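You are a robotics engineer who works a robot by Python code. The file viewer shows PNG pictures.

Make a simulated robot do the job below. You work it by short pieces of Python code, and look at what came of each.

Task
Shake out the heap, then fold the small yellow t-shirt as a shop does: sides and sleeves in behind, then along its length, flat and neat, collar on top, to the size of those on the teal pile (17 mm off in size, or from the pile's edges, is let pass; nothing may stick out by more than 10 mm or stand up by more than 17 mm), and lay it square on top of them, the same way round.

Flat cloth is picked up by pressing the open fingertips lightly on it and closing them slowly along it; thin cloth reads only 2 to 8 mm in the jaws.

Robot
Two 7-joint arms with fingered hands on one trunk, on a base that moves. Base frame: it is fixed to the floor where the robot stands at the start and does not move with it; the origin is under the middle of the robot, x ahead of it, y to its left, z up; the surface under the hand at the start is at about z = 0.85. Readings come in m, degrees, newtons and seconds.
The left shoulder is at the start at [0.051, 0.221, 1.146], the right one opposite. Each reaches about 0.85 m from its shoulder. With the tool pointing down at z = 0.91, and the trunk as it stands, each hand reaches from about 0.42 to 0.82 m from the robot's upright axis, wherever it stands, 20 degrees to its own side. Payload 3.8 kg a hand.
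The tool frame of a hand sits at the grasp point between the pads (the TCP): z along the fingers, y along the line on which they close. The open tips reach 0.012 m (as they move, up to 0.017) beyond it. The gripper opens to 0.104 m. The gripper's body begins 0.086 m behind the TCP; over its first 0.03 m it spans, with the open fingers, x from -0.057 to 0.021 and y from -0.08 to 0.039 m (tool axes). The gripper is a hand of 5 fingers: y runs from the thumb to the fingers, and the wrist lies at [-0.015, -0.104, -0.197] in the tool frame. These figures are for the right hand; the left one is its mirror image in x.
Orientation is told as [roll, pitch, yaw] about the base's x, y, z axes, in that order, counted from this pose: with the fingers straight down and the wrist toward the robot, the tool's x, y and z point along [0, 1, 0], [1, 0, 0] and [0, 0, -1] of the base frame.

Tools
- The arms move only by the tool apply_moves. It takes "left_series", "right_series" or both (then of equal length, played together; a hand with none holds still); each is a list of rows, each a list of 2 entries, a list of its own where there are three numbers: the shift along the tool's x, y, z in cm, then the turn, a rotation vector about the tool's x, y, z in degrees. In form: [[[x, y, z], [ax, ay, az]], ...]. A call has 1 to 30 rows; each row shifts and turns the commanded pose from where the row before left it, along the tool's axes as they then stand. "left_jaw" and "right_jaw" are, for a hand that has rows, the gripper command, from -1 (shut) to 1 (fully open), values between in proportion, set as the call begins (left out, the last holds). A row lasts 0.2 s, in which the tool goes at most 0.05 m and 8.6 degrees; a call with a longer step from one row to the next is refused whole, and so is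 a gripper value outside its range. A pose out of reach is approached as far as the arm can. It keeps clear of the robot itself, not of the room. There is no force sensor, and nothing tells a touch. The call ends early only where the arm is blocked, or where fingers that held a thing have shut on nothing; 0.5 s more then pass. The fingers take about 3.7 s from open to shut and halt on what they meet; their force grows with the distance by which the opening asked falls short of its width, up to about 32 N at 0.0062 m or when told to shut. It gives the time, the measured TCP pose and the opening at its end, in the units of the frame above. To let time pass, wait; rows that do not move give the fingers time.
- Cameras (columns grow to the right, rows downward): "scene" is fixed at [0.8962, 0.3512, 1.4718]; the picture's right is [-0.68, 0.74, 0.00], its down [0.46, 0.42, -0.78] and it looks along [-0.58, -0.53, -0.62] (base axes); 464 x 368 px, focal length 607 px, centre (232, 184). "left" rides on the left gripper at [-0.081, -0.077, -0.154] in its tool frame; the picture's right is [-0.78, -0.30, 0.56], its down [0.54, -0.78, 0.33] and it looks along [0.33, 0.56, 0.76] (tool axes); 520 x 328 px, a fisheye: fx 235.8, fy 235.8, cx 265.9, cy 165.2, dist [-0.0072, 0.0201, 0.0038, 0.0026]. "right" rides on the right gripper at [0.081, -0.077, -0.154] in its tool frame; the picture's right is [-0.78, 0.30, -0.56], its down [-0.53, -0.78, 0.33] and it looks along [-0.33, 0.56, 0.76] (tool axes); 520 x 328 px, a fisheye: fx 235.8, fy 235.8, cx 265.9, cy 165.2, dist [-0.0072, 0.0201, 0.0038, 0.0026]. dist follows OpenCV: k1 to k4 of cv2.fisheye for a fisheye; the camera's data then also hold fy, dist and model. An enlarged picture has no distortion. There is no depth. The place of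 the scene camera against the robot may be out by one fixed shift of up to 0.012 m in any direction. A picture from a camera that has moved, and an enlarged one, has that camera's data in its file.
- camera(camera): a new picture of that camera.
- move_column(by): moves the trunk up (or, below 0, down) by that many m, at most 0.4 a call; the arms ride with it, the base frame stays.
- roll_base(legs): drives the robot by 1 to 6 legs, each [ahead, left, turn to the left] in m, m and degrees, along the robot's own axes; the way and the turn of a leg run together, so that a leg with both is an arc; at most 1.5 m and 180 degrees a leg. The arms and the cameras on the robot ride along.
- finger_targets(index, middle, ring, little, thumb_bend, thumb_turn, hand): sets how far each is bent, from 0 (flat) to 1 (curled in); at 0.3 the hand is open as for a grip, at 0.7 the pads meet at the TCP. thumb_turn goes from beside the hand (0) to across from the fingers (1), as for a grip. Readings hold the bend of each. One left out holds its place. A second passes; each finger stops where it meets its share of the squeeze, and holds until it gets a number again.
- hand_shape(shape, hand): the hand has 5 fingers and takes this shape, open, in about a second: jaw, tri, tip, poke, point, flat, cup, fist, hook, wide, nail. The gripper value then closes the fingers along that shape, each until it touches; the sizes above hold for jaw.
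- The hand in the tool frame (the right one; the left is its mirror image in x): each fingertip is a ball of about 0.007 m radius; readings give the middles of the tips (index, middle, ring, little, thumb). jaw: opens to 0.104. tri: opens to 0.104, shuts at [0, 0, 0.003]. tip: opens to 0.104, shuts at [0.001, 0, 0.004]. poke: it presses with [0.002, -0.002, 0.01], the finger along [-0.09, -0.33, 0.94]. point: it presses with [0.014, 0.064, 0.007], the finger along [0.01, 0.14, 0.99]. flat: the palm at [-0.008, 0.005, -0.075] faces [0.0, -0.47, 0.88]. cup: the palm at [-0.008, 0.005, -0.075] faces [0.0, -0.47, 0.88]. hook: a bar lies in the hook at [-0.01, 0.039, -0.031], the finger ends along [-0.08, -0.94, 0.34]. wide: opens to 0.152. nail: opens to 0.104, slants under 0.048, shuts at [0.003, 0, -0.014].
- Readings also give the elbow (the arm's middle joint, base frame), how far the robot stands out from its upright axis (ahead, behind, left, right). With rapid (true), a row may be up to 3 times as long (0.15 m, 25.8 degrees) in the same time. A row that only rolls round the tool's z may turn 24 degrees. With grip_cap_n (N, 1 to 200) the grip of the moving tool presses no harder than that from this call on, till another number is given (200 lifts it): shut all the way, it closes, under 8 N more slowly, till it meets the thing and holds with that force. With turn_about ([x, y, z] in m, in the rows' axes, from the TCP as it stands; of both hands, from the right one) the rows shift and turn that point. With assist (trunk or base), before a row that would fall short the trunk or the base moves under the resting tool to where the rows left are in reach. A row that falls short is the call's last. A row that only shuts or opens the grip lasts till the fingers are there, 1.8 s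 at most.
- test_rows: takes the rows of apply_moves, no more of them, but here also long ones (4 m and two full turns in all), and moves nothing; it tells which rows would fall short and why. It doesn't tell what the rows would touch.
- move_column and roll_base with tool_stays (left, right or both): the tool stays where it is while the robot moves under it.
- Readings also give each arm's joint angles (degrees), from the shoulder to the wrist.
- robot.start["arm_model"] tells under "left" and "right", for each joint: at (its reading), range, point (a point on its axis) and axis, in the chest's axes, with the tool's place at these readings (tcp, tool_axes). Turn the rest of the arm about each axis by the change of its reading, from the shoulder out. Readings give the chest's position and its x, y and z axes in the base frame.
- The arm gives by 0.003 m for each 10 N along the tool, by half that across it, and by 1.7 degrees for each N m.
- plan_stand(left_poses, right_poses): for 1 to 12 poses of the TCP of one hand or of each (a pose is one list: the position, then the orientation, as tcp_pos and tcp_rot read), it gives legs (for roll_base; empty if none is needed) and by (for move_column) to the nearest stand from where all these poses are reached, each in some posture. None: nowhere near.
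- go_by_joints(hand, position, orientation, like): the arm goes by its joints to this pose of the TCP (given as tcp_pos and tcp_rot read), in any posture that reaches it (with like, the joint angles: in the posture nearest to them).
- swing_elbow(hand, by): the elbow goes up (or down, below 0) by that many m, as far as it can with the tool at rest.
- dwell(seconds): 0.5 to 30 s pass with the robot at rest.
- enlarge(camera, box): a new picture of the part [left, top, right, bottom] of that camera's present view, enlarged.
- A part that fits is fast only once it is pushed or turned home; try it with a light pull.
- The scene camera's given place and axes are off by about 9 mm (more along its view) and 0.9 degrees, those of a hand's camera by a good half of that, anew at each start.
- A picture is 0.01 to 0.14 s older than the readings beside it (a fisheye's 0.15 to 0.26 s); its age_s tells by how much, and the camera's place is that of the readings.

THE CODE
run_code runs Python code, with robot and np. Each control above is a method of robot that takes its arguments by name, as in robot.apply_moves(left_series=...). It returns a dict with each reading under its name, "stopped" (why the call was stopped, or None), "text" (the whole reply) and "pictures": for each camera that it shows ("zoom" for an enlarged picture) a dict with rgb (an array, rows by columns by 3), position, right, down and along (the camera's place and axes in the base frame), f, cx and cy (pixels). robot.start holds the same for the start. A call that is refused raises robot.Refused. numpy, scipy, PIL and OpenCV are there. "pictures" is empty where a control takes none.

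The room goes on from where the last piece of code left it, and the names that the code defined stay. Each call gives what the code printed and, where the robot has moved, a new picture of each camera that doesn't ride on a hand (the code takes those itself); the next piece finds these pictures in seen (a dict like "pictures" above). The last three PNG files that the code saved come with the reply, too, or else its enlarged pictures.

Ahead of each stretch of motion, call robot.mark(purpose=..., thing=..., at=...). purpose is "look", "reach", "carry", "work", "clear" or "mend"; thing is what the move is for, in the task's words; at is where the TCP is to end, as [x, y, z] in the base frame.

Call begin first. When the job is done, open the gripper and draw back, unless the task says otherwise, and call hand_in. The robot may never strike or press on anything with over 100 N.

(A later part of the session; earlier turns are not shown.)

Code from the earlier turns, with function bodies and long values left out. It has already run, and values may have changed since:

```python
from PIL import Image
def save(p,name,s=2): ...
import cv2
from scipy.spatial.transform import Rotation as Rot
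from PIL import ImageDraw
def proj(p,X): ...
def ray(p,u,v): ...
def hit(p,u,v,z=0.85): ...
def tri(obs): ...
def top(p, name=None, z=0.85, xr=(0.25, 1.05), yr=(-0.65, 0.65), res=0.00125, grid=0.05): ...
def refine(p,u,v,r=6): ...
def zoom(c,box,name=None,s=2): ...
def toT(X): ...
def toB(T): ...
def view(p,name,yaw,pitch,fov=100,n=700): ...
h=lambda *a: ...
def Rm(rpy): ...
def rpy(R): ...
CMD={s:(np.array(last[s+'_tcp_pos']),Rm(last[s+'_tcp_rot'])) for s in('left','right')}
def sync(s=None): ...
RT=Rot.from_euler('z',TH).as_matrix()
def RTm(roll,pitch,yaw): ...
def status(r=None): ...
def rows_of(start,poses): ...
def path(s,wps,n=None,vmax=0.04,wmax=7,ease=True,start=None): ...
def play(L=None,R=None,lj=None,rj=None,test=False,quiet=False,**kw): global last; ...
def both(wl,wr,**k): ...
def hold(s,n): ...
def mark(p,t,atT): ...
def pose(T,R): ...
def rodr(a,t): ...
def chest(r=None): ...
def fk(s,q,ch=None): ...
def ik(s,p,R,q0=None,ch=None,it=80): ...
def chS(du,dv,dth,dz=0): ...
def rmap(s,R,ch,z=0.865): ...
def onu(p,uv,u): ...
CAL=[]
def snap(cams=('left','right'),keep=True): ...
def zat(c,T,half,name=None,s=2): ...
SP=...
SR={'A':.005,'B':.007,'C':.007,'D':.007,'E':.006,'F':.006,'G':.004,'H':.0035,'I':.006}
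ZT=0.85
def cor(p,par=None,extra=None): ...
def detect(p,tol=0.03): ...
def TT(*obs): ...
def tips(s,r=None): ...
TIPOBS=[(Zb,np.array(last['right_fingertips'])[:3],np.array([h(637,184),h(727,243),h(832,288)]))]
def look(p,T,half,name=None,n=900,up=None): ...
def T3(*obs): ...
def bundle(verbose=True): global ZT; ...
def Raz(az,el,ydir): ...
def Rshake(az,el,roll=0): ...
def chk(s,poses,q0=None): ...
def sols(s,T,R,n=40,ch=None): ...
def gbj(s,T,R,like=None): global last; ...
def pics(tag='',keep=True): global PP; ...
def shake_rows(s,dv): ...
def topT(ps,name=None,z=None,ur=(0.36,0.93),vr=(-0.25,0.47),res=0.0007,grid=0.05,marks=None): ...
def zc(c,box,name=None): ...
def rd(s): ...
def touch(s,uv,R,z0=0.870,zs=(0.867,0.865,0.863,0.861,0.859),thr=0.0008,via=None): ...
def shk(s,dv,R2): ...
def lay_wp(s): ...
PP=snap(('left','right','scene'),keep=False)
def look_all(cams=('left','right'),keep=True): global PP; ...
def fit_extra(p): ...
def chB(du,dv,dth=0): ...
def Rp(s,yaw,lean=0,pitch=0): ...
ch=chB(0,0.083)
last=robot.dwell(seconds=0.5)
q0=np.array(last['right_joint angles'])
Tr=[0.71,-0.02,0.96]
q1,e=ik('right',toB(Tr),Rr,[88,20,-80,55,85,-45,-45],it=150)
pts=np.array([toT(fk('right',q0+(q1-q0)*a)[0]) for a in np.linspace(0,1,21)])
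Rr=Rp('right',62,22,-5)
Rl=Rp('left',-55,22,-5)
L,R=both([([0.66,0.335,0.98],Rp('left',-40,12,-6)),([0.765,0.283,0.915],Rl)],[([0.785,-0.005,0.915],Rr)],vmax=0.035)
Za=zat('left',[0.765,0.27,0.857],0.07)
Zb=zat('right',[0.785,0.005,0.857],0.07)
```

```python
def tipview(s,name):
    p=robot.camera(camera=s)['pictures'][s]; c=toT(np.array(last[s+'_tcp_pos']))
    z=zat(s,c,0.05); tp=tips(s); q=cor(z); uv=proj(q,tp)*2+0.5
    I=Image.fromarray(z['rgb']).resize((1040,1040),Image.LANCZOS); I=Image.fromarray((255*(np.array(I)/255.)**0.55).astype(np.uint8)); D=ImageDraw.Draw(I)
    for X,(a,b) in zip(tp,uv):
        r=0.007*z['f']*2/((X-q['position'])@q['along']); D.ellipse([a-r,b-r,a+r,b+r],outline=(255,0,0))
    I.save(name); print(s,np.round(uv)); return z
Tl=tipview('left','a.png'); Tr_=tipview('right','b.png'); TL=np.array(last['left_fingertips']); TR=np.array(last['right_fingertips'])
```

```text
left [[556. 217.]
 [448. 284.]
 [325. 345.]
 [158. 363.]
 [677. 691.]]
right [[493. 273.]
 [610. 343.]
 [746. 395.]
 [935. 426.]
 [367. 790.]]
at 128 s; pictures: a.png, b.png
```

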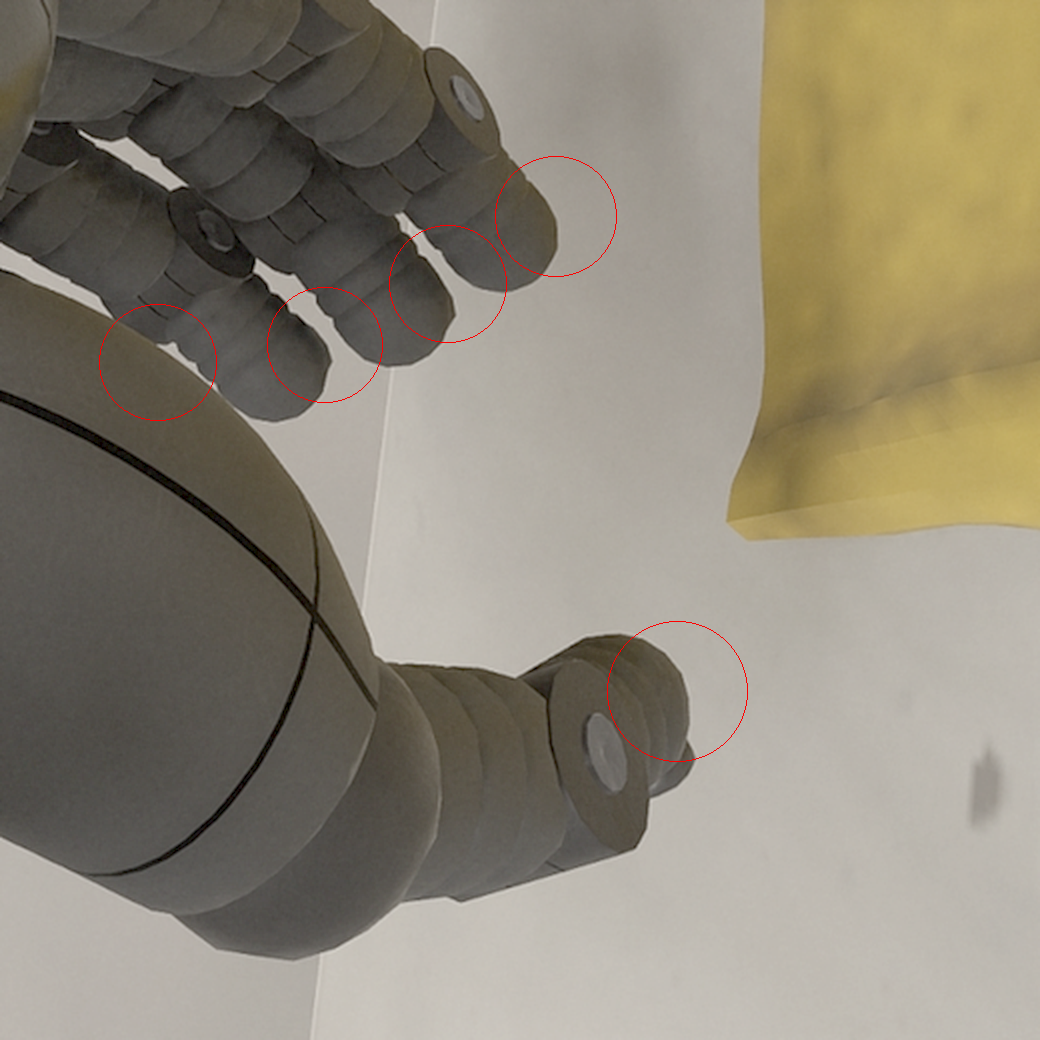

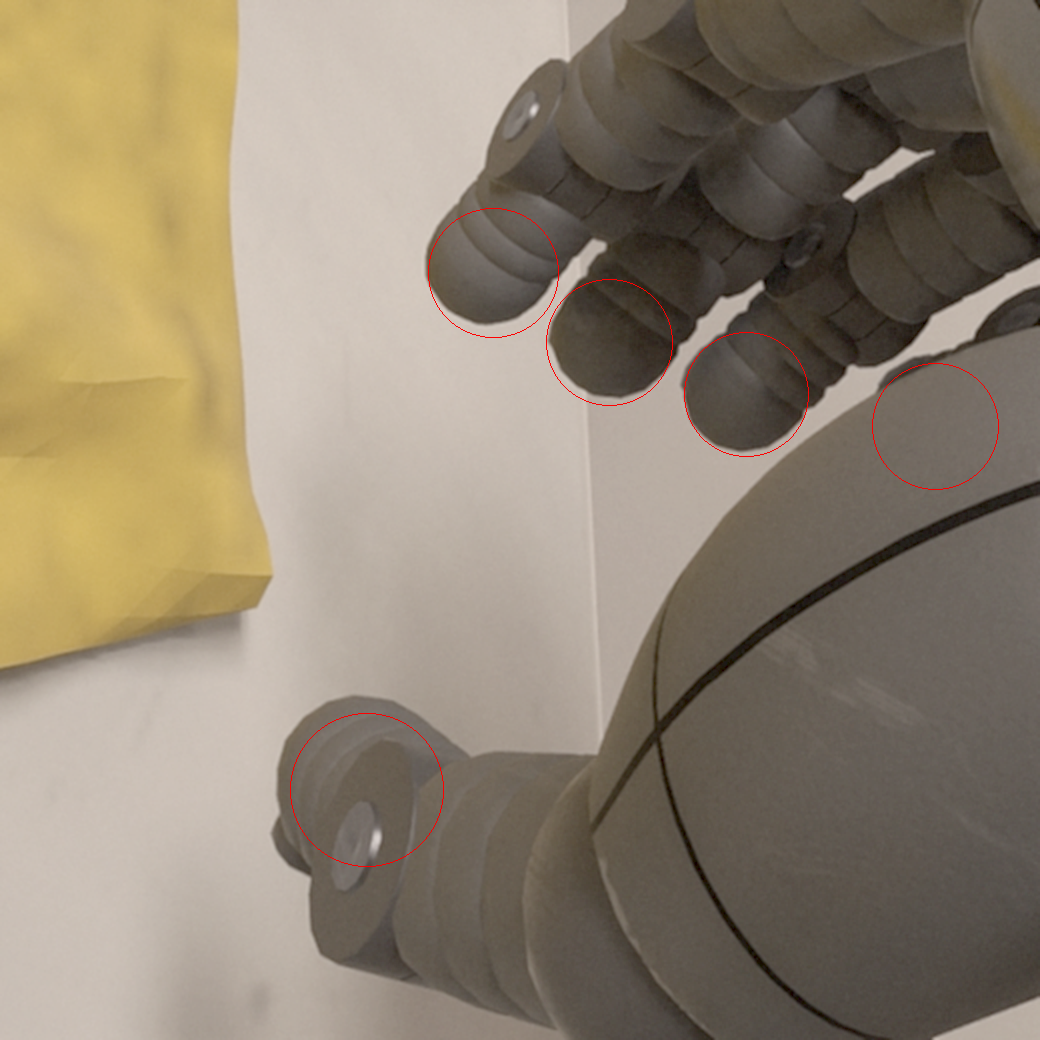

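```python
TIPOBS+=[(Tl,TL[[0,1,2,4]],np.array([h(499,233),h(396,308),h(273,364),h(616,708)])),(Tr_,TR[[0,1,2,4]],np.array([h(490,261),h(612,336),h(746,390),h(355,775)]))]
def detect(p,tol=0.02):
    q=cor(p); out={}
    for k,xy in SP.items():
        # rectify a patch of table round the spot, find the dark blob there
        r=0.0005; n=int(0.03/r); g=np.arange(-n,n+1)*r
        X=np.stack([xy[0]+np.repeat(g[:,None],len(g),1),xy[1]+np.repeat(g[None],len(g),0),np.full((len(g),)*2,ZT)],-1)
        uv=proj(q,X).astype(np.float32); H,Wd=p['rgb'].shape[:2]; c=uv[n,n]
        if not(4<c[0]<Wd-5 and 4<c[1]<H-5): continue
        a=cv2.remap(p['rgb'],uv[...,0],uv[...,1],cv2.INTER_LINEAR).astype(np.float32); m=a.mean(2); s=SR[k]/r
        dog=(cv2.GaussianBlur(m,(0,0),s*1.3)-cv2.GaussianBlur(m,(0,0),s*0.5))
        t=int(min(tol,0.014)/r); w=dog[n-t:n+t+1,n-t:n+t+1]; j,i=np.unravel_index(w.argmax(),w.shape); j+=n-t; i+=n-t
        yy,xx=np.mgrid[:len(g),:len(g)]; d=np.hypot(yy-j,xx-i); ring=a[(d>s*1.5+4)&(d<s*1.5+9)]; core=a[d<s*0.4].mean(0)
        if len(ring)<20 or ring.mean(1).std()>0.06*ring.mean() or (ring[:,2]/np.maximum(ring[:,0],1)).min()<0.68 or ring.mean()<60 or core.mean()>0.88*ring.mean() or core[2]/core[0]<0.65: continue
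        wt=np.clip(ring.mean()-m,0,None)*(d<s*1.5+4); wt=np.clip(wt-0.4*wt.max(),0,None)
        Xc=(X*wt[...,None]).sum((0,1))/wt.sum(); out[k]=tuple(proj(q,Xc))
    return out
bundle(False)
for p in CAL: p['obs']=detect(p)
bundle()
for p in CAL: p['obs']=detect(p)
bundle(); print({k:np.round(toT(np.r_[v,0])[:2],3).tolist() for k,v in SP.items()})
for p in CAL:
    if p['cam']!='scene' and p['obs']: print(p['cam'],np.round(toT(p['tcp']),2),np.round(toT(cor(p,extra=p['extra'])['position']-cor(p)['position'])*1000,1),np.round(np.degrees(p['extra'][3:]),2))
for p,tp,uv in TIPOBS: print(np.round(proj(cor(p),p['tcp']+tp@p['R'].T)-uv,1).tolist())
topT([Za],'a.png',ur=(0.70,0.84),vr=(0.20,0.36),res=0.0002,grid=0.02); topT([Zb],'b.png',ur=(0.70,0.84),vr=(-0.07,0.09),res=0.0002,grid=0.02)
```

```text
left [ 5.   2.6 -7.2] [ 0.14 -1.19  0.21]
right [ 3.3 -1.  11. ] [-0.17  0.19  0.26]
scene [9.2 0.9 8. ] [-0.35  0.53 -0.62]
ZT 0.8530993635704935
[('l', 'ABCDEFGI', 0.2), ('r', 'ABCDEFGH', 0.1), ('s', 'ABH', 0.1), ('l', 'ABCDEFGI', 0.3), ('r', 'ABCDEGH', 0.2), ('r', 'DEGH', 0.0), ('l', 'ABCDEGHJK', 0.3), ('r', 'EFG', 0.1), ('s', 'ABHJ', 0.2), ('l', 'E', 0.1), ('r', 'D', 0.0), ('l', 'EG', 0.1), ('r', 'EFG', 0.2), ('l', 'EG', 0.1), ('r', 'EG', 0.2), ('l', 'DFH', 0.2), ('r', 'GH', 0.0), ('l', 'CDI', 0.1), ('r', 'BCG', 0.1), ('s', 'B', 0.1), ('l', 'CDGI', 0.2), ('r', 'BFGI', 0.2), ('l', 'DG', 0.1), ('r', 'C', 0.0)]
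left [ 5.   2.6 -7.2] [ 0.14 -1.19  0.21]
right [ 3.3 -1.  11. ] [-0.17  0.19  0.26]
scene [9.2 1.  8. ] [-0.35  0.53 -0.62]
ZT 0.8530998334685671
[('l', 'ABCDEFGI', 0.2), ('r', 'ABCDEFGH', 0.1), ('s', 'ABH', 0.1), ('l', 'ABCDEFGI', 0.3), ('r', 'ABCDEGH', 0.2), ('r', 'DEGH', 0.0), ('l', 'ABCDEGHJK', 0.3), ('r', 'EFG', 0.1), ('s', 'ABHJ', 0.2), ('l', 'E', 0.1), ('r', 'D', 0.0), ('l', 'EG', 0.1), ('r', 'EFG', 0.2), ('l', 'EG', 0.1), ('r', 'EG', 0.2), ('l', 'DFH', 0.2), ('r', 'GH', 0.0), ('l', 'CDI', 0.1), ('r', 'BCG', 0.1), ('s', 'B', 0.1), ('l', 'CDGI', 0.2), ('r', 'BFGI', 0.2), ('l', 'DG', 0.1), ('r', 'C', 0.0)]
{'A': [0.628, -0.017], 'B': [0.639, -0.059], 'C': [0.751, -0.053], 'D': [0.866, -0.056], 'E': [0.793, 0.248], 'F': [0.727, 0.437], 'G': [0.752, 0.32], 'H': [0.472, -0.017], 'I': [0.569, 0.437], 'J': [0.528, 0.102], 'K': [0.547, 0.175]}
left [0.48 0.33 1.09] [-0.3  0.2 -0.5] [-0.04  0.05 -0.25]
right [ 0.57 -0.06  1.11] [-0.4 -0.7 -0.8] [-0.08 -0.06 -0.01]
left [0.61 0.27 1.09] [ 1.4  0.9 -2.4] [-0.02  0.04 -0.18]
right [ 0.63 -0.13  1.11] [ 2.3 -0.3 -3.9] [-0.05 -0.01  0.03]
right [0.52 0.07 0.92] [ 0.4 -1.2  0.7] [-0.01  0.13  0.02]
left [0.52 0.33 1.1 ] [ 0.9  0.7 -0.2] [-0.15 -0.11  0.43]
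right [0.62 0.03 1.4 ] [ 0.1 -0.5 -0.3] [-0.04  0.04 -0.08]
left [0.65 0.3  1.29] [-0.2  0.9 -0.2] [-0.08 -0.05  0.09]
right [ 0.65 -0.04  1.29] [-0.2 -0.2 -0.1] [-0.03  0.   -0.02]
left [0.49 0.25 0.88] [0.5 0.8 1.3] [ 0.05 -0.14 -0.04]
right [0.81 0.16 0.89] [-1.2 -2.9  0.2] [ 0.01 -0.04 -0.09]
left [0.49 0.25 0.88] [0.6 0.4 1. ] [ 0.06 -0.1  -0.03]
right [0.54 0.04 0.91] [ 2.9 -1.8  2.3] [-0.    0.24  0.11]
left [0.55 0.21 0.96] [-0.6  1.3  0.5] [ 0.01 -0.12 -0.  ]
right [ 0.53 -0.05  0.96] [ 0.1 -0.6  0.1] [-0.04  0.05  0.03]
left [0.54 0.29 0.99] [-0.1  0.6  1. ] [ 0.02 -0.05  0.06]
right [ 0.54 -0.08  0.99] [ 0.1 -0.7  0.4] [0.01 0.02 0.07]
left [0.54 0.37 0.99] [-0.6  1.2  0.8] [ 0.02 -0.04  0.  ]
right [0.54 0.   0.99] [-0.1 -0.7  0.3] [-0.01  0.01  0.07]
left [0.77 0.28 0.92] [-1.2  3.6 -0.8] [-0.06  0.1   0.12]
right [ 0.78 -0.01  0.91] [-0.7 -1.5 -0.2] [-0.06 -0.03 -0.01]
[[-1.8, -4.0], [-2.2, -3.3], [-1.4, -4.3]]
[[3.9, -0.9], [2.4, -5.1], [2.6, -2.7], [1.0, -0.1]]
[[-0.0, 1.4], [-2.5, -0.7], [-1.0, -1.6], [3.2, 4.1]]
at 128 s; pictures: a.png, b.png
```

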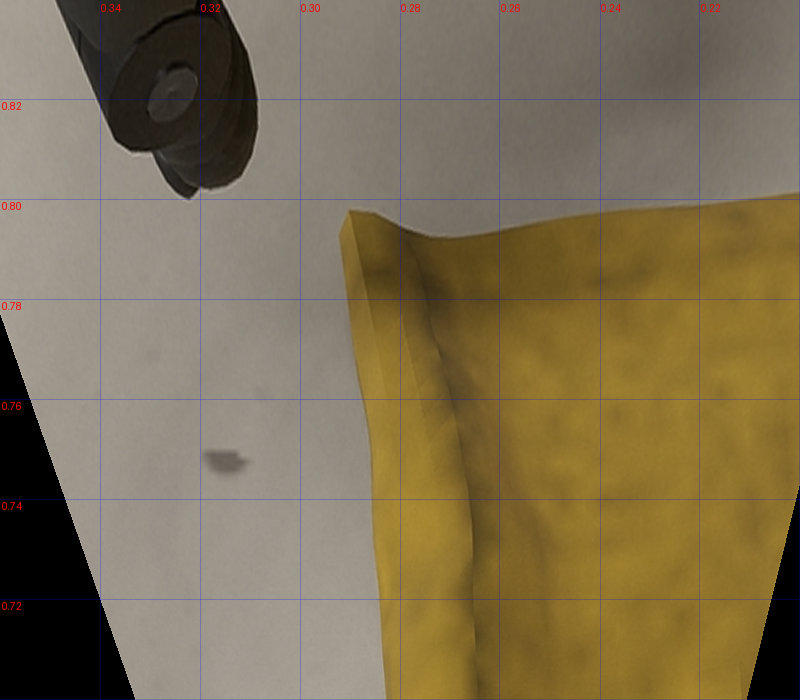

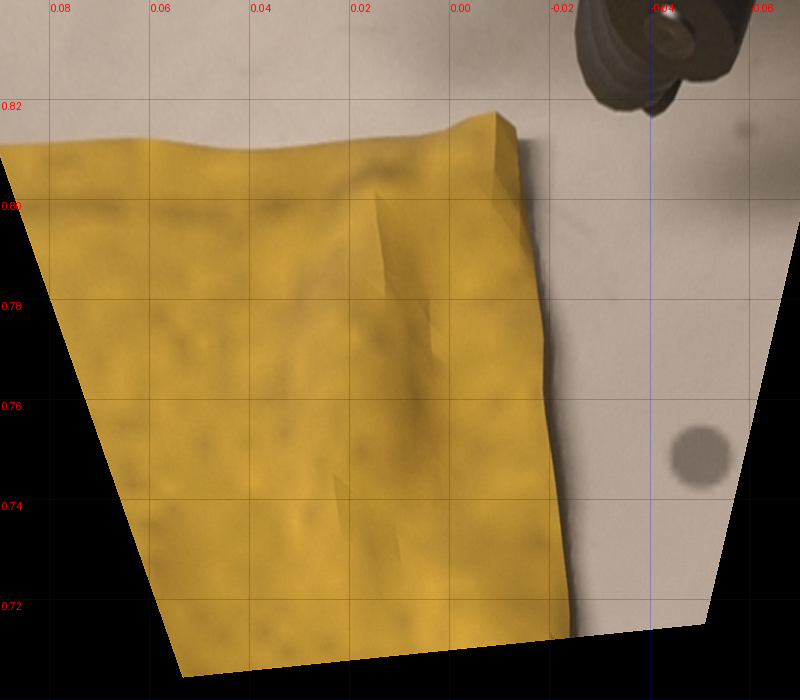

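```python
def errz(s): return (np.array(last[s+'_tcp_pos'])-CMD[s][0])[2]
def touch2(tg,z0=0.869,step=0.002,zmin=0.857,thr=0.0009,via=None,jaw={}):
    """tg: {side:((u,v),R)}; go down together, each stops on a light touch"""
    wp={s:((via or {}).get(s,[])+[([*tg[s][0],z0+0.014],tg[s][1]),([*tg[s][0],z0],tg[s][1])]) for s in tg}
    n=max(len(path(s,wp[s],vmax=0.024)) for s in tg)
    play(**{s[0].upper():path(s,wp[s],n=n) for s in tg},quiet=True,**{s[0]+'j':j for s,j in jaw.items()})
    e0={s:min(errz(s),0.0005) for s in tg}; f0={s:np.array(last[s+'_fingertips']) for s in tg}; z={s:z0 for s in tg}; act=set(s for s in tg if errz(s)<0.0016)
    for s in tg: print(s,rd(s))
    while act:
        for s in act: z[s]-=step
        play(**{s[0].upper():[(toB([*tg[s][0],z[s]]),tg[s][1])] for s in act},quiet=True)
        for s in list(act):
            print(s,rd(s))
            if errz(s)-e0[s]>thr or np.abs(np.array(last[s+'_fingertips'])-f0[s]).max()>0.0016 or z[s]<=zmin: act.discard(s)
    return z
mark('reach','hem corners of the yellow t-shirt',[0.762,0.283,0.864])
zz=touch2({'left':((0.762,0.283),Rl),'right':((0.781,-0.014),Rr)})
Za=zat('left',[0.762,0.283,0.86],0.05,'a.png'); Zb=zat('right',[0.781,-0.014,0.86],0.05,'b.png')
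```

```text
left z 0.8690 err [1.  0.5 0. ] rot [-0.1  0.1  0.2] tipsz [4.  4.7 0.1 3. ] tipsy [ 27.2  28.4  28.  -29. ]
right z 0.8690 err [-0.  -0.9 -0.4] rot [-0.2  0.2 -0. ] tipsz [ 4.1  3.8 -0.3  2.6] tipsy [ 27.3  27.7  29.2 -27.9]
left z 0.8670 err [1.  0.6 0.6] rot [ 0.1 -0.   0.1] tipsz [4.  4.7 0.1 3. ] tipsy [ 27.2  28.4  28.  -29. ]
right z 0.8670 err [-0.  -0.9  0.2] rot [-0.2  0.2 -0. ] tipsz [ 4.1  3.8 -0.3  2.6] tipsy [ 27.3  27.7  29.2 -27.9]
left z 0.8650 err [1.1 0.6 0.9] rot [-0.   0.1  0.1] tipsz [4.  4.7 0.1 3. ] tipsy [ 27.2  28.4  28.  -29. ]
right z 0.8650 err [-0.7 -0.2  1.4] rot [-0.2  0.2 -0. ] tipsz [ 4.1  3.8 -0.3  2.6] tipsy [ 27.3  27.7  29.2 -27.9]
at 130 s; pictures: scene, a.png, b.png
```

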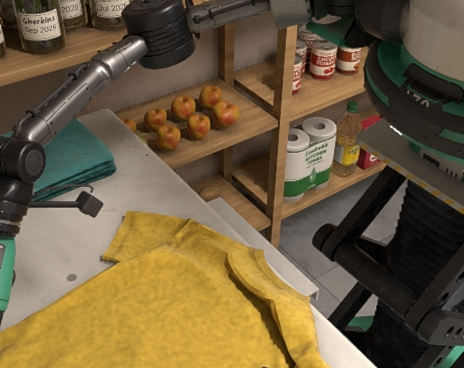

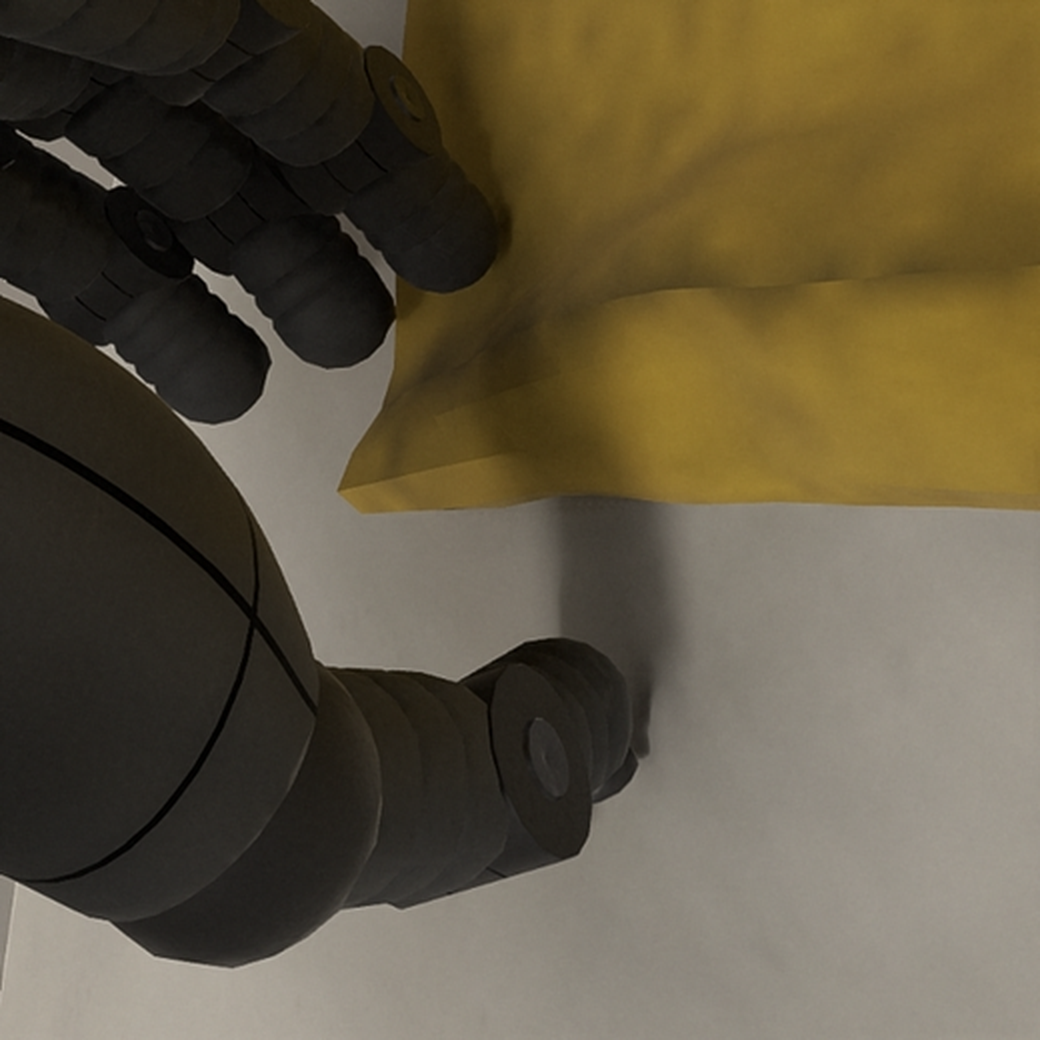

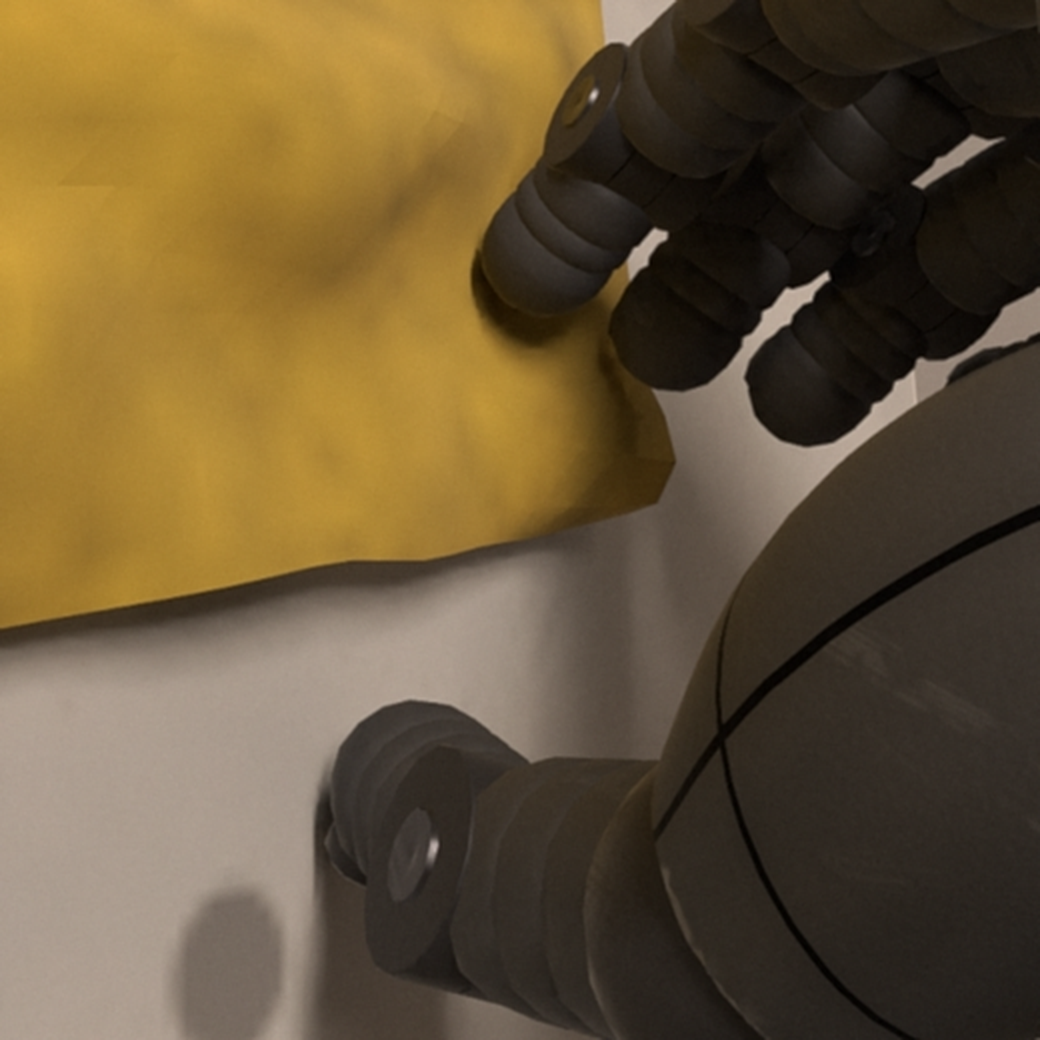

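```python
Rr=Rp('right',62,22,-2); Rl=Rp('left',-55,22,-4)
play([(toB([0.762,0.283,0.863]),Rl)],[(toB([0.781,-0.014,0.8635]),Rr)],quiet=True); print(rd('left')); print(rd('right'))
play(hold('left',1),hold('right',1),lj=-1,rj=-1,quiet=True); print(rd('left'),last['left_bend']); print(rd('right'),last['right_bend'])
Za=zat('left',[0.762,0.283,0.86],0.05,'a.png'); Zb=zat('right',[0.781,-0.014,0.86],0.05,'b.png')
```

```text
z 0.8630 err [0.5 0.7 2. ] rot [-0.2 -0.1  0. ] tipsz [4.  4.7 0.1 3.5] tipsy [ 27.2  28.4  28.  -28.4]
z 0.8635 err [-1.1 -0.1  1.5] rot [-0.4  0.  -0.1] tipsz [ 3.6  3.8 -0.3  3.5] tipsy [ 27.4  27.7  29.2 -29.7]
z 0.8630 err [ 0.2 -0.3  3.8] rot [-0.4 -0.1 -0.1] tipsz [4.8 4.1 0.1 2.6] tipsy [ 9.9 -0.8  0.5 -3.2] [0.66, 0.72, 0.72, 0.72, 0.7, 1.0]
z 0.8635 err [-0.6  0.2  4.1] rot [-0.2  0.  -0. ] tipsz [6.  3.8 0.2 3.1] tipsy [ 9.2  0.4 -1.4  0.8] [0.63, 0.72, 0.72, 0.72, 0.7, 1.0]
at 134 s; pictures: scene, a.png, b.png
```

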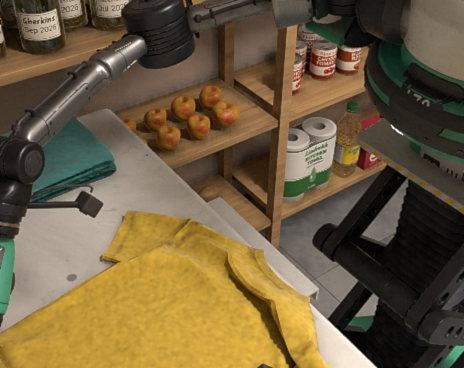

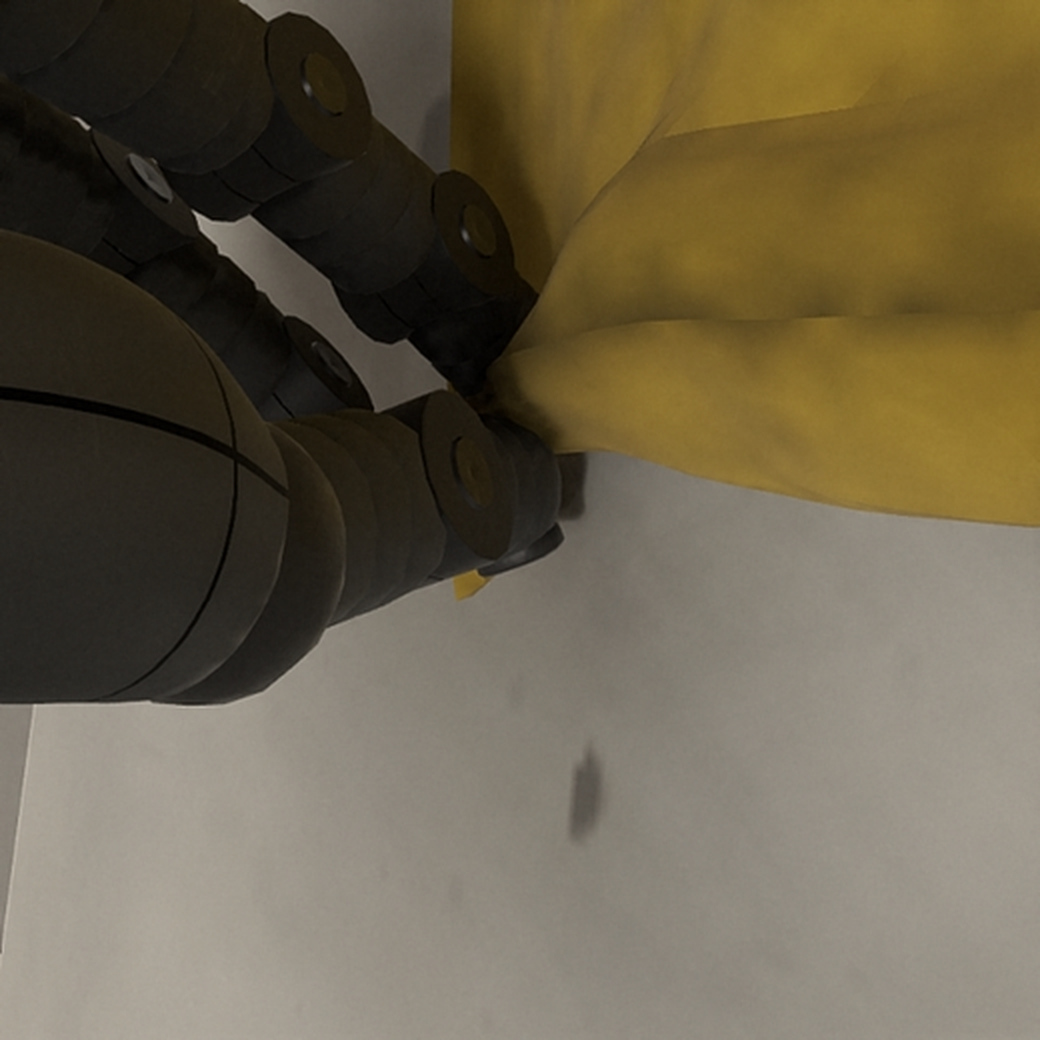

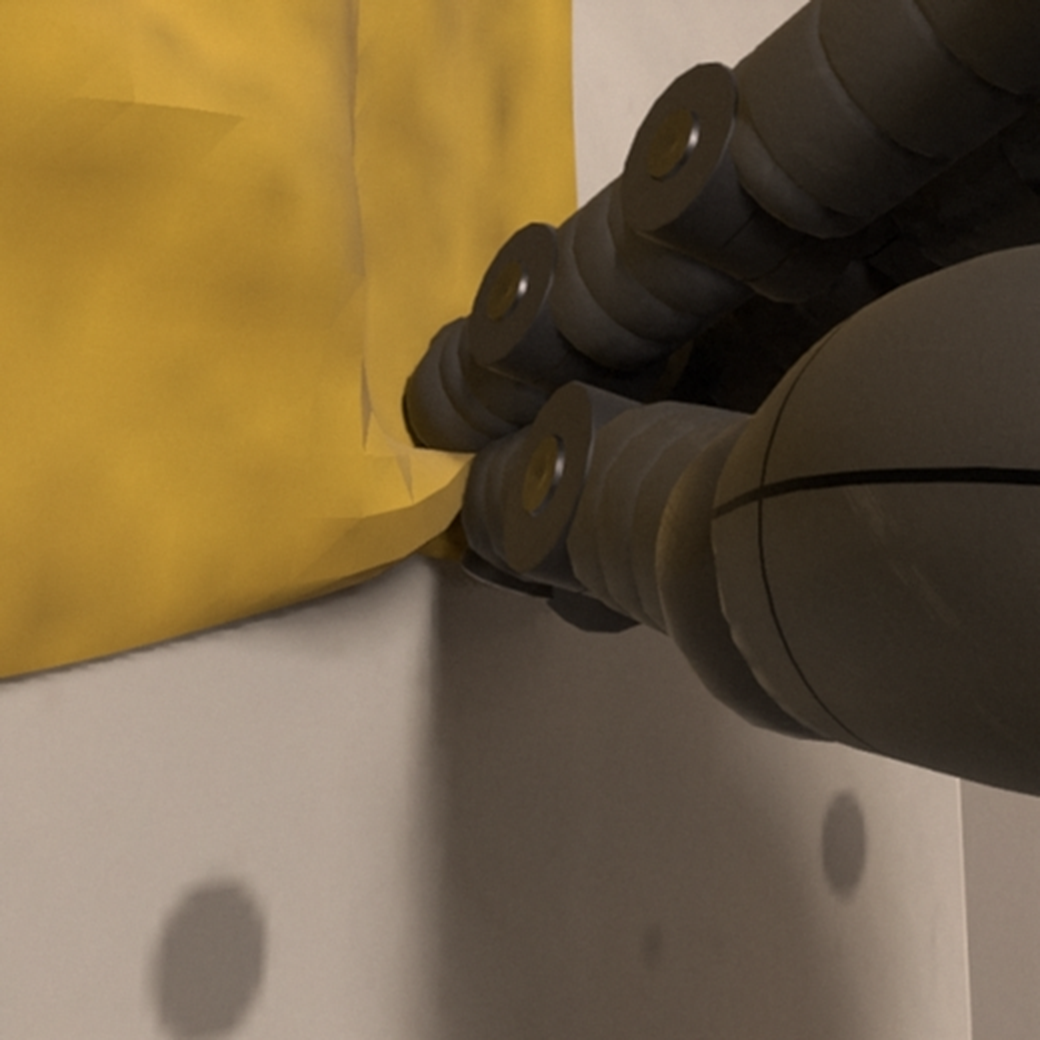

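```python
mark('work','smooth the yellow t-shirt',[0.812,0.256,0.875])
Rl2=Rp('left',-58,24,-4); Rr2=Rp('right',58,24,-2)
L,R=both([([0.764,0.274,0.874],Rl),([0.812,0.256,0.875],Rl2)],[([0.782,-0.006,0.874],Rr),([0.813,-0.022,0.875],Rr2)],vmax=0.009)
play(L,R,test=True); play(L,R); print(rd('left')); print(rd('right'))
Zs=zc('scene',[90,195,340,368],'a.png'); look_all(('left','right','scene'),keep=False); topT([Zs,PP['scene']],'b.png',vr=(-0.25,0.42))
```

```text
every row is in reach
left fingertips at the last pose, as now bent (base frame): [[0.846, 0.091, 0.869], [0.857, 0.108, 0.876], [0.87, 0.113, 0.887], [0.878, 0.115, 0.904], [0.845, 0.105, 0.872]]
right fingertips at the last pose, as now bent (base frame): [[0.798, -0.161, 0.866], [0.802, -0.178, 0.876], [0.812, -0.189, 0.886], [0.821, -0.194, 0.903], [0.797, -0.172, 0.873]]
left T [0.8128 0.2564 0.8757] rotT [ 24.1  -3.9 -57.9] err [0.8 0.4 0.7] w 0.0 q [75.6, 25.9, -63.2, 58.4, 68.4, -46.1, -39.8] elb [0.39 0.45 1.05]
right T [ 0.8123 -0.0224  0.8755] rotT [-24.2  -1.9  57.9] err [-0.7 -0.4  0.5] w 0.0 q [84.0, 27.8, -79.1, 57.3, 79.0, -41.7, -38.0] elb [ 0.4  -0.21  1.08]
t 136.1 stopped None
z 0.8750 err [0.8 0.4 0.7] rot [ 0.1  0.1 -0.1] tipsz [4.8 4.3 0.1 2.6] tipsy [ 9.9 -1.3  0.5 -3.2]
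z 0.8750 err [-0.7 -0.4  0.5] rot [ 0.1 -0.2  0.1] tipsz [6.  3.8 0.2 2.2] tipsy [ 9.2  0.4 -1.4  2.5]
left G [ 1.4  4.2 -1.9] [-0.1   0.05 -0.  ]
right C [-0.8  1.4 -0.9] [-0.05 -0.03 -0.  ]
scene  [0. 0. 0.] [0. 0. 0.]
at 136 s; pictures: scene, a.png, b.png
```

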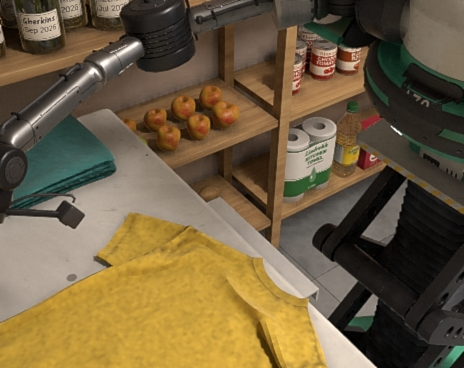

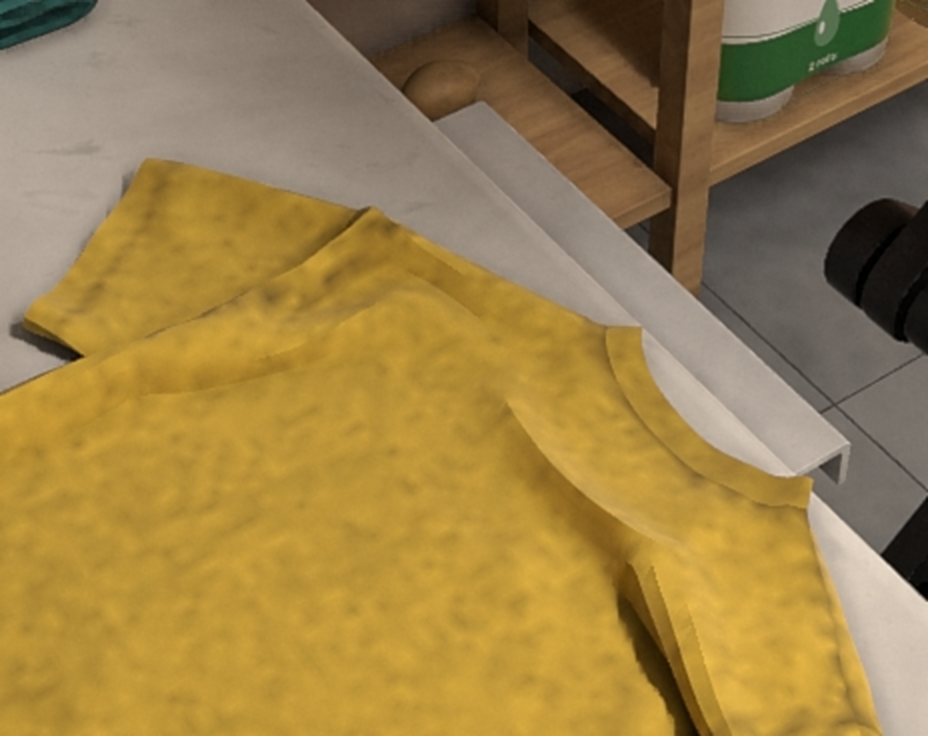

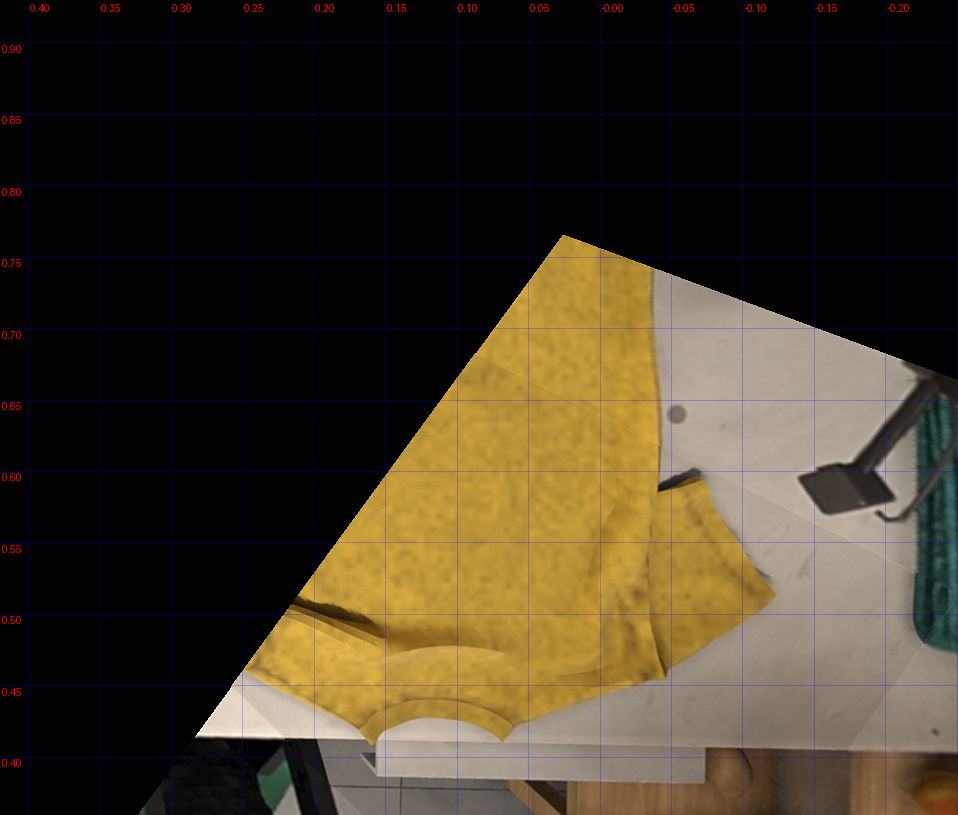

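```python
Rl2=Rp('left',-58,26,-4); Rr2=Rp('right',58,26,-2)
L,R=both([([0.828,0.257,0.873],Rl2)],[([0.826,-0.021,0.873],Rr2)],vmax=0.007)
play(L,R,quiet=True)
Rc=Rp('right',55,0,-2)
pr=hold('right',6)+path('right',[([0.822,-0.021,0.915],None),([0.68,0.10,0.99],Rp('right',52,12,-2)),([0.555,0.27,0.95],Rc)],vmax=0.04)
play(R=pr,test=True); chk('right',pr)
mark('reach','left sleeve of the yellow t-shirt',[0.55,0.30,0.865])
play(R=pr[:6+11],rj=-0.25); rest=pr[17:]; print(len(pr))
look_all(('left','right','scene')); topT([PP['right']],'a.png',vr=(-0.25,0.42))
```

```text
every row is in reach
right fingertips at the last pose, as now bent (base frame): [[0.593, 0.172, 0.945], [0.604, 0.155, 0.947], [0.617, 0.145, 0.95], [0.629, 0.136, 0.962], [0.596, 0.162, 0.95]]
right worst 0.0001 q [ 91.  15. -82.  96.  66. -61.  29.] elbow [ 0.42 -0.15  1.11] min v -0.24
left T [0.8285 0.258  0.8736] rotT [ 26.   -4.  -57.9] err [0.5 1.  0.6] w 0.0 q [76.3, 22.8, -63.0, 52.5, 68.6, -44.1, -43.6] elb [0.4  0.43 1.06]
right T [0.6115 0.1822 0.9827] rotT [-5.8 -2.  53.8] err [-0.9 -0.2  0.5] w 0.0405 q [93.0, 25.6, -79.3, 96.9, 69.6, -63.2, 17.7] elb [ 0.41 -0.2   1.13]
t 142.3 stopped None
21
left G [ 1.8  3.9 -2.6] [-0.09  0.06 -0.  ]
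right DFI [2.7 6.  1.6] [-0.3  0.3 -0.1]
scene  [0. 0. 0.] [0. 0. 0.]
at 142 s; pictures: scene, a.png
```

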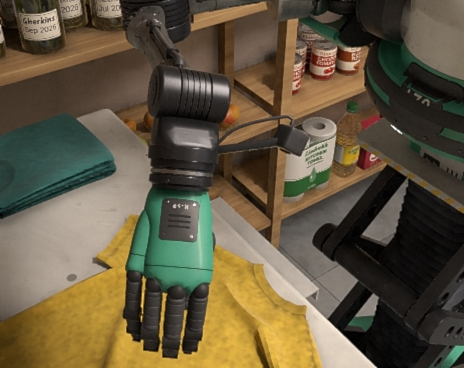

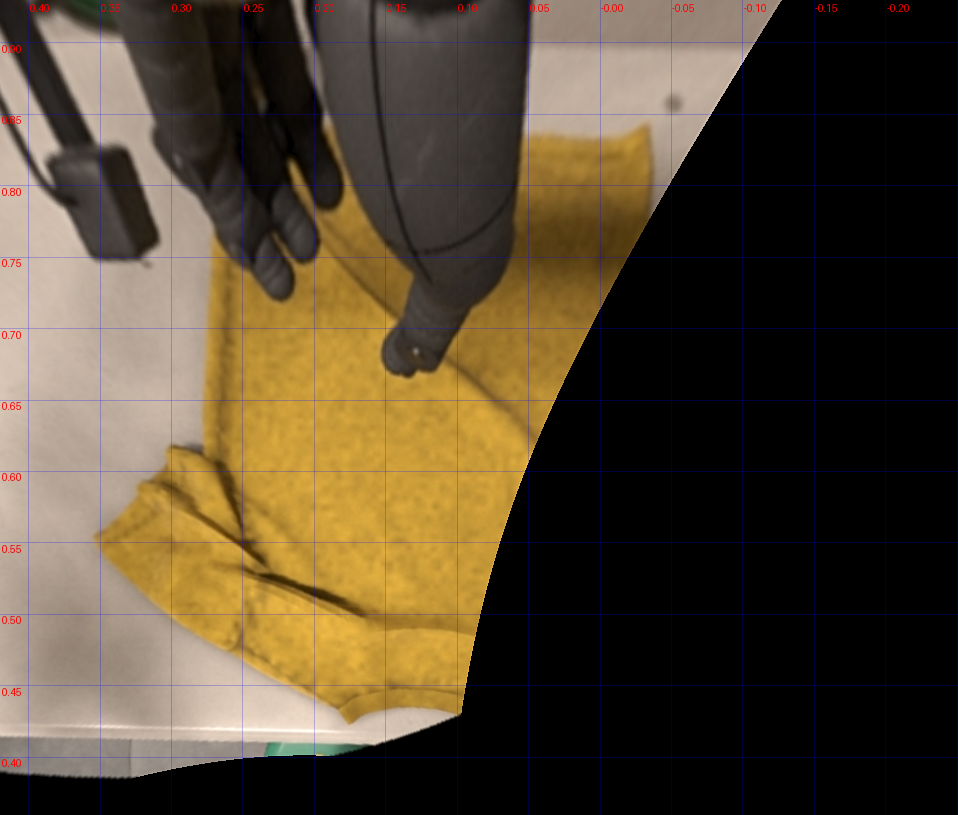

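```python
Rc=Rp('right',48,0,0)
pr=path('right',[([0.575,0.325,0.925],Rc)],vmax=0.035); play(R=pr,test=True); play(R=pr)
look_all(('right',)); Zb=zat('right',[0.555,0.29,0.857],0.1,'b.png')
topT([Zb],'a.png',ur=(0.42,0.68),vr=(0.14,0.42),res=0.0003,grid=0.02)
```

```text
every row is in reach
right fingertips at the last pose, as now bent (base frame): [[0.642, 0.234, 0.921], [0.653, 0.221, 0.921], [0.663, 0.207, 0.925], [0.673, 0.197, 0.937], [0.602, 0.196, 0.922]]
left T [0.8287 0.2575 0.8736] rotT [ 26.   -4.  -57.9] err [0.7 0.5 0.6] w 0.0 q [76.5, 23.0, -63.0, 52.8, 68.5, -44.2, -43.3] elb [0.4  0.43 1.05]
right T [0.5745 0.324  0.9249] rotT [ 0.   0.1 48.2] err [-0.5 -1.  -0.1] w 0.0405 q [90.5, 1.4, -85.1, 80.4, 61.5, -61.9, 34.7] elb [ 0.42 -0.08  1.11]
t 144.4 stopped None
right FI [0.9 3.1 0. ] [-0.11  0.08 -0.01]
at 144 s; pictures: scene, b.png, a.png
```

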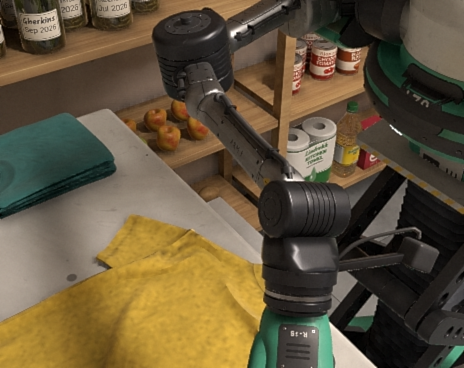

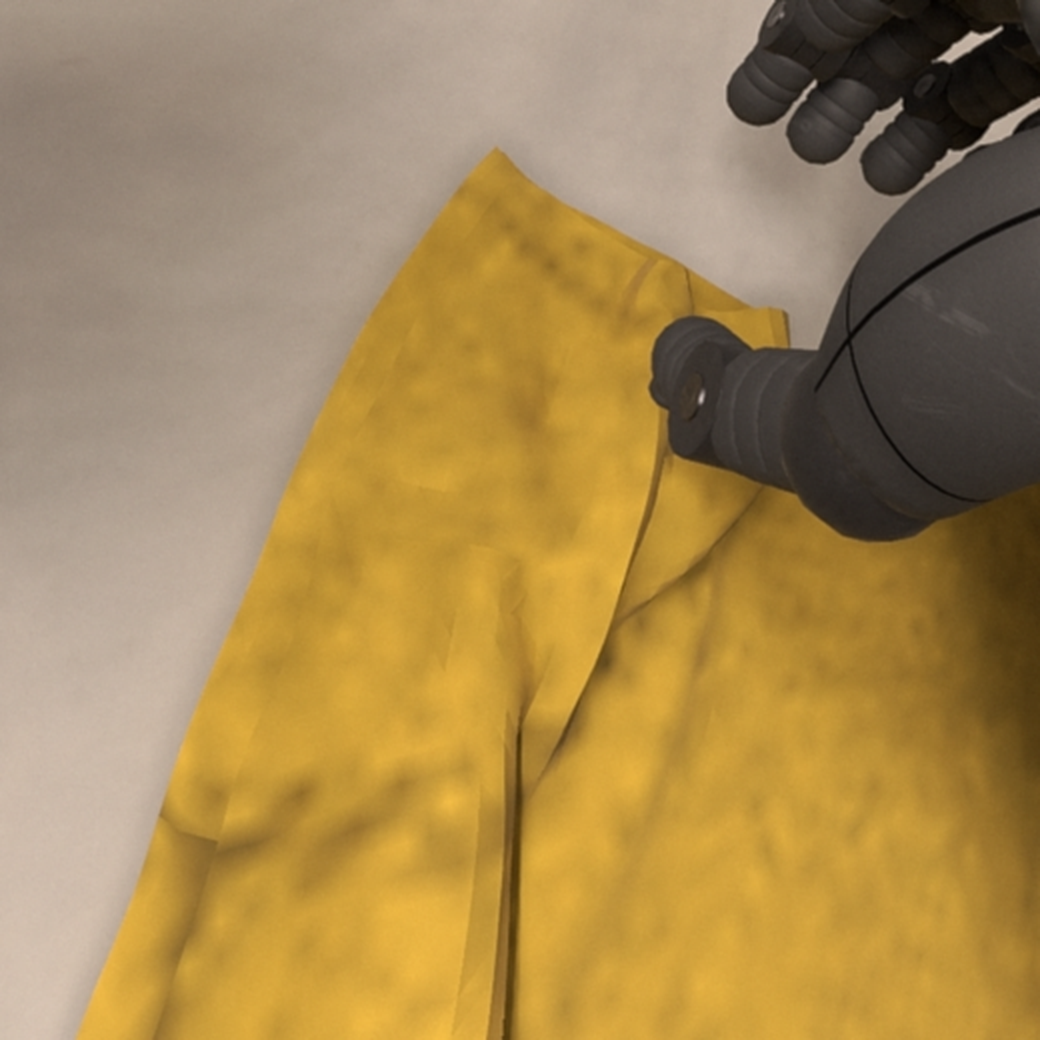

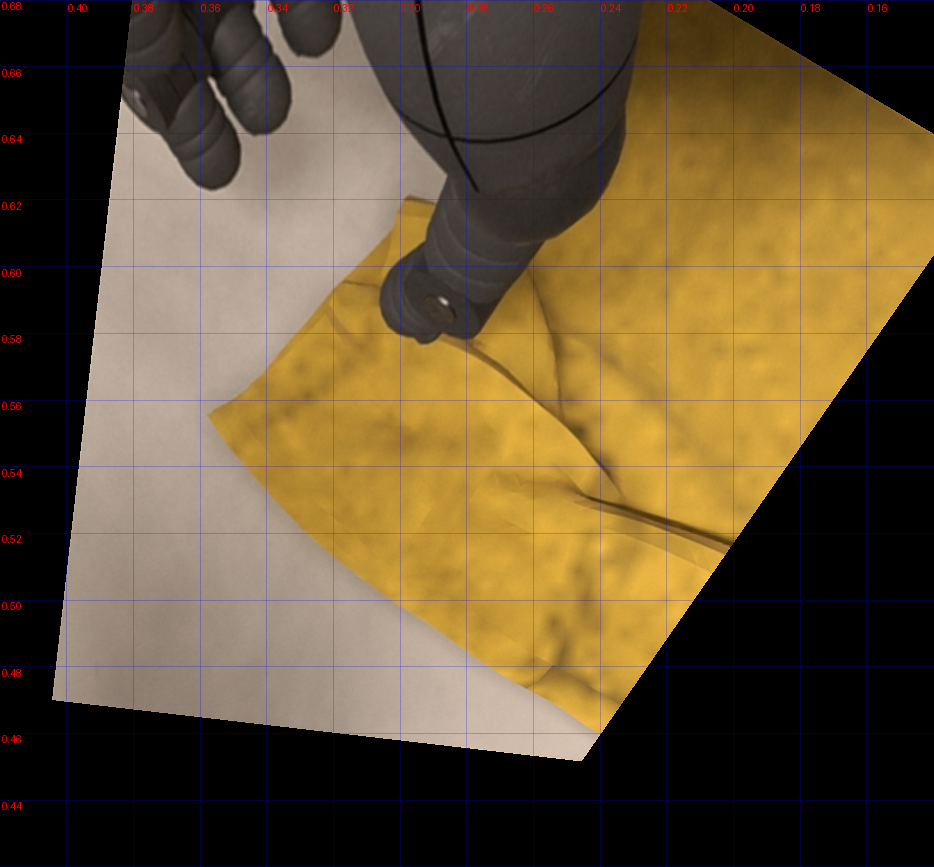

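```python
Rc=Rp('right',46,0,1); G=(0.573,0.333)
zz=touch2({'right':(G,Rc)},z0=0.867)
Zb=zat('right',[*G,0.86],0.05,'b.png')
play(R=hold('right',1),rj=-1,quiet=True); print(rd('right'),last['right_bend'])
Zb=zat('right',[*G,0.86],0.05,'a.png')
```

```text
right z 0.8670 err [-0.7 -0.6 -0.4] rot [-0.1  0.1 -0.2] tipsz [ 4.4  4.2 -0.6  2.8] tipsy [ 26.4  26.7  26.9 -28.3]
right z 0.8650 err [-0.5 -1.4  0.4] rot [-0.2 -0.  -0.2] tipsz [ 4.4  4.2 -0.6  2.8] tipsy [ 26.4  26.7  26.9 -28.3]
right z 0.8630 err [-0.6 -0.9  0.8] rot [-0.2 -0.  -0.2] tipsz [ 4.4  4.2 -0.6  2.8] tipsy [ 26.4  26.7  26.9 -28.3]
z 0.8630 err [-0.8 -1.   1.7] rot [-0.1  0.1 -0.2] tipsz [3.8 4.2 1.  3. ] tipsy [ 2.4  3.  -1.7 -7.7] [0.7, 0.71, 0.72, 0.72, 0.7, 1.0]
at 149 s; pictures: scene, b.png, a.png
```

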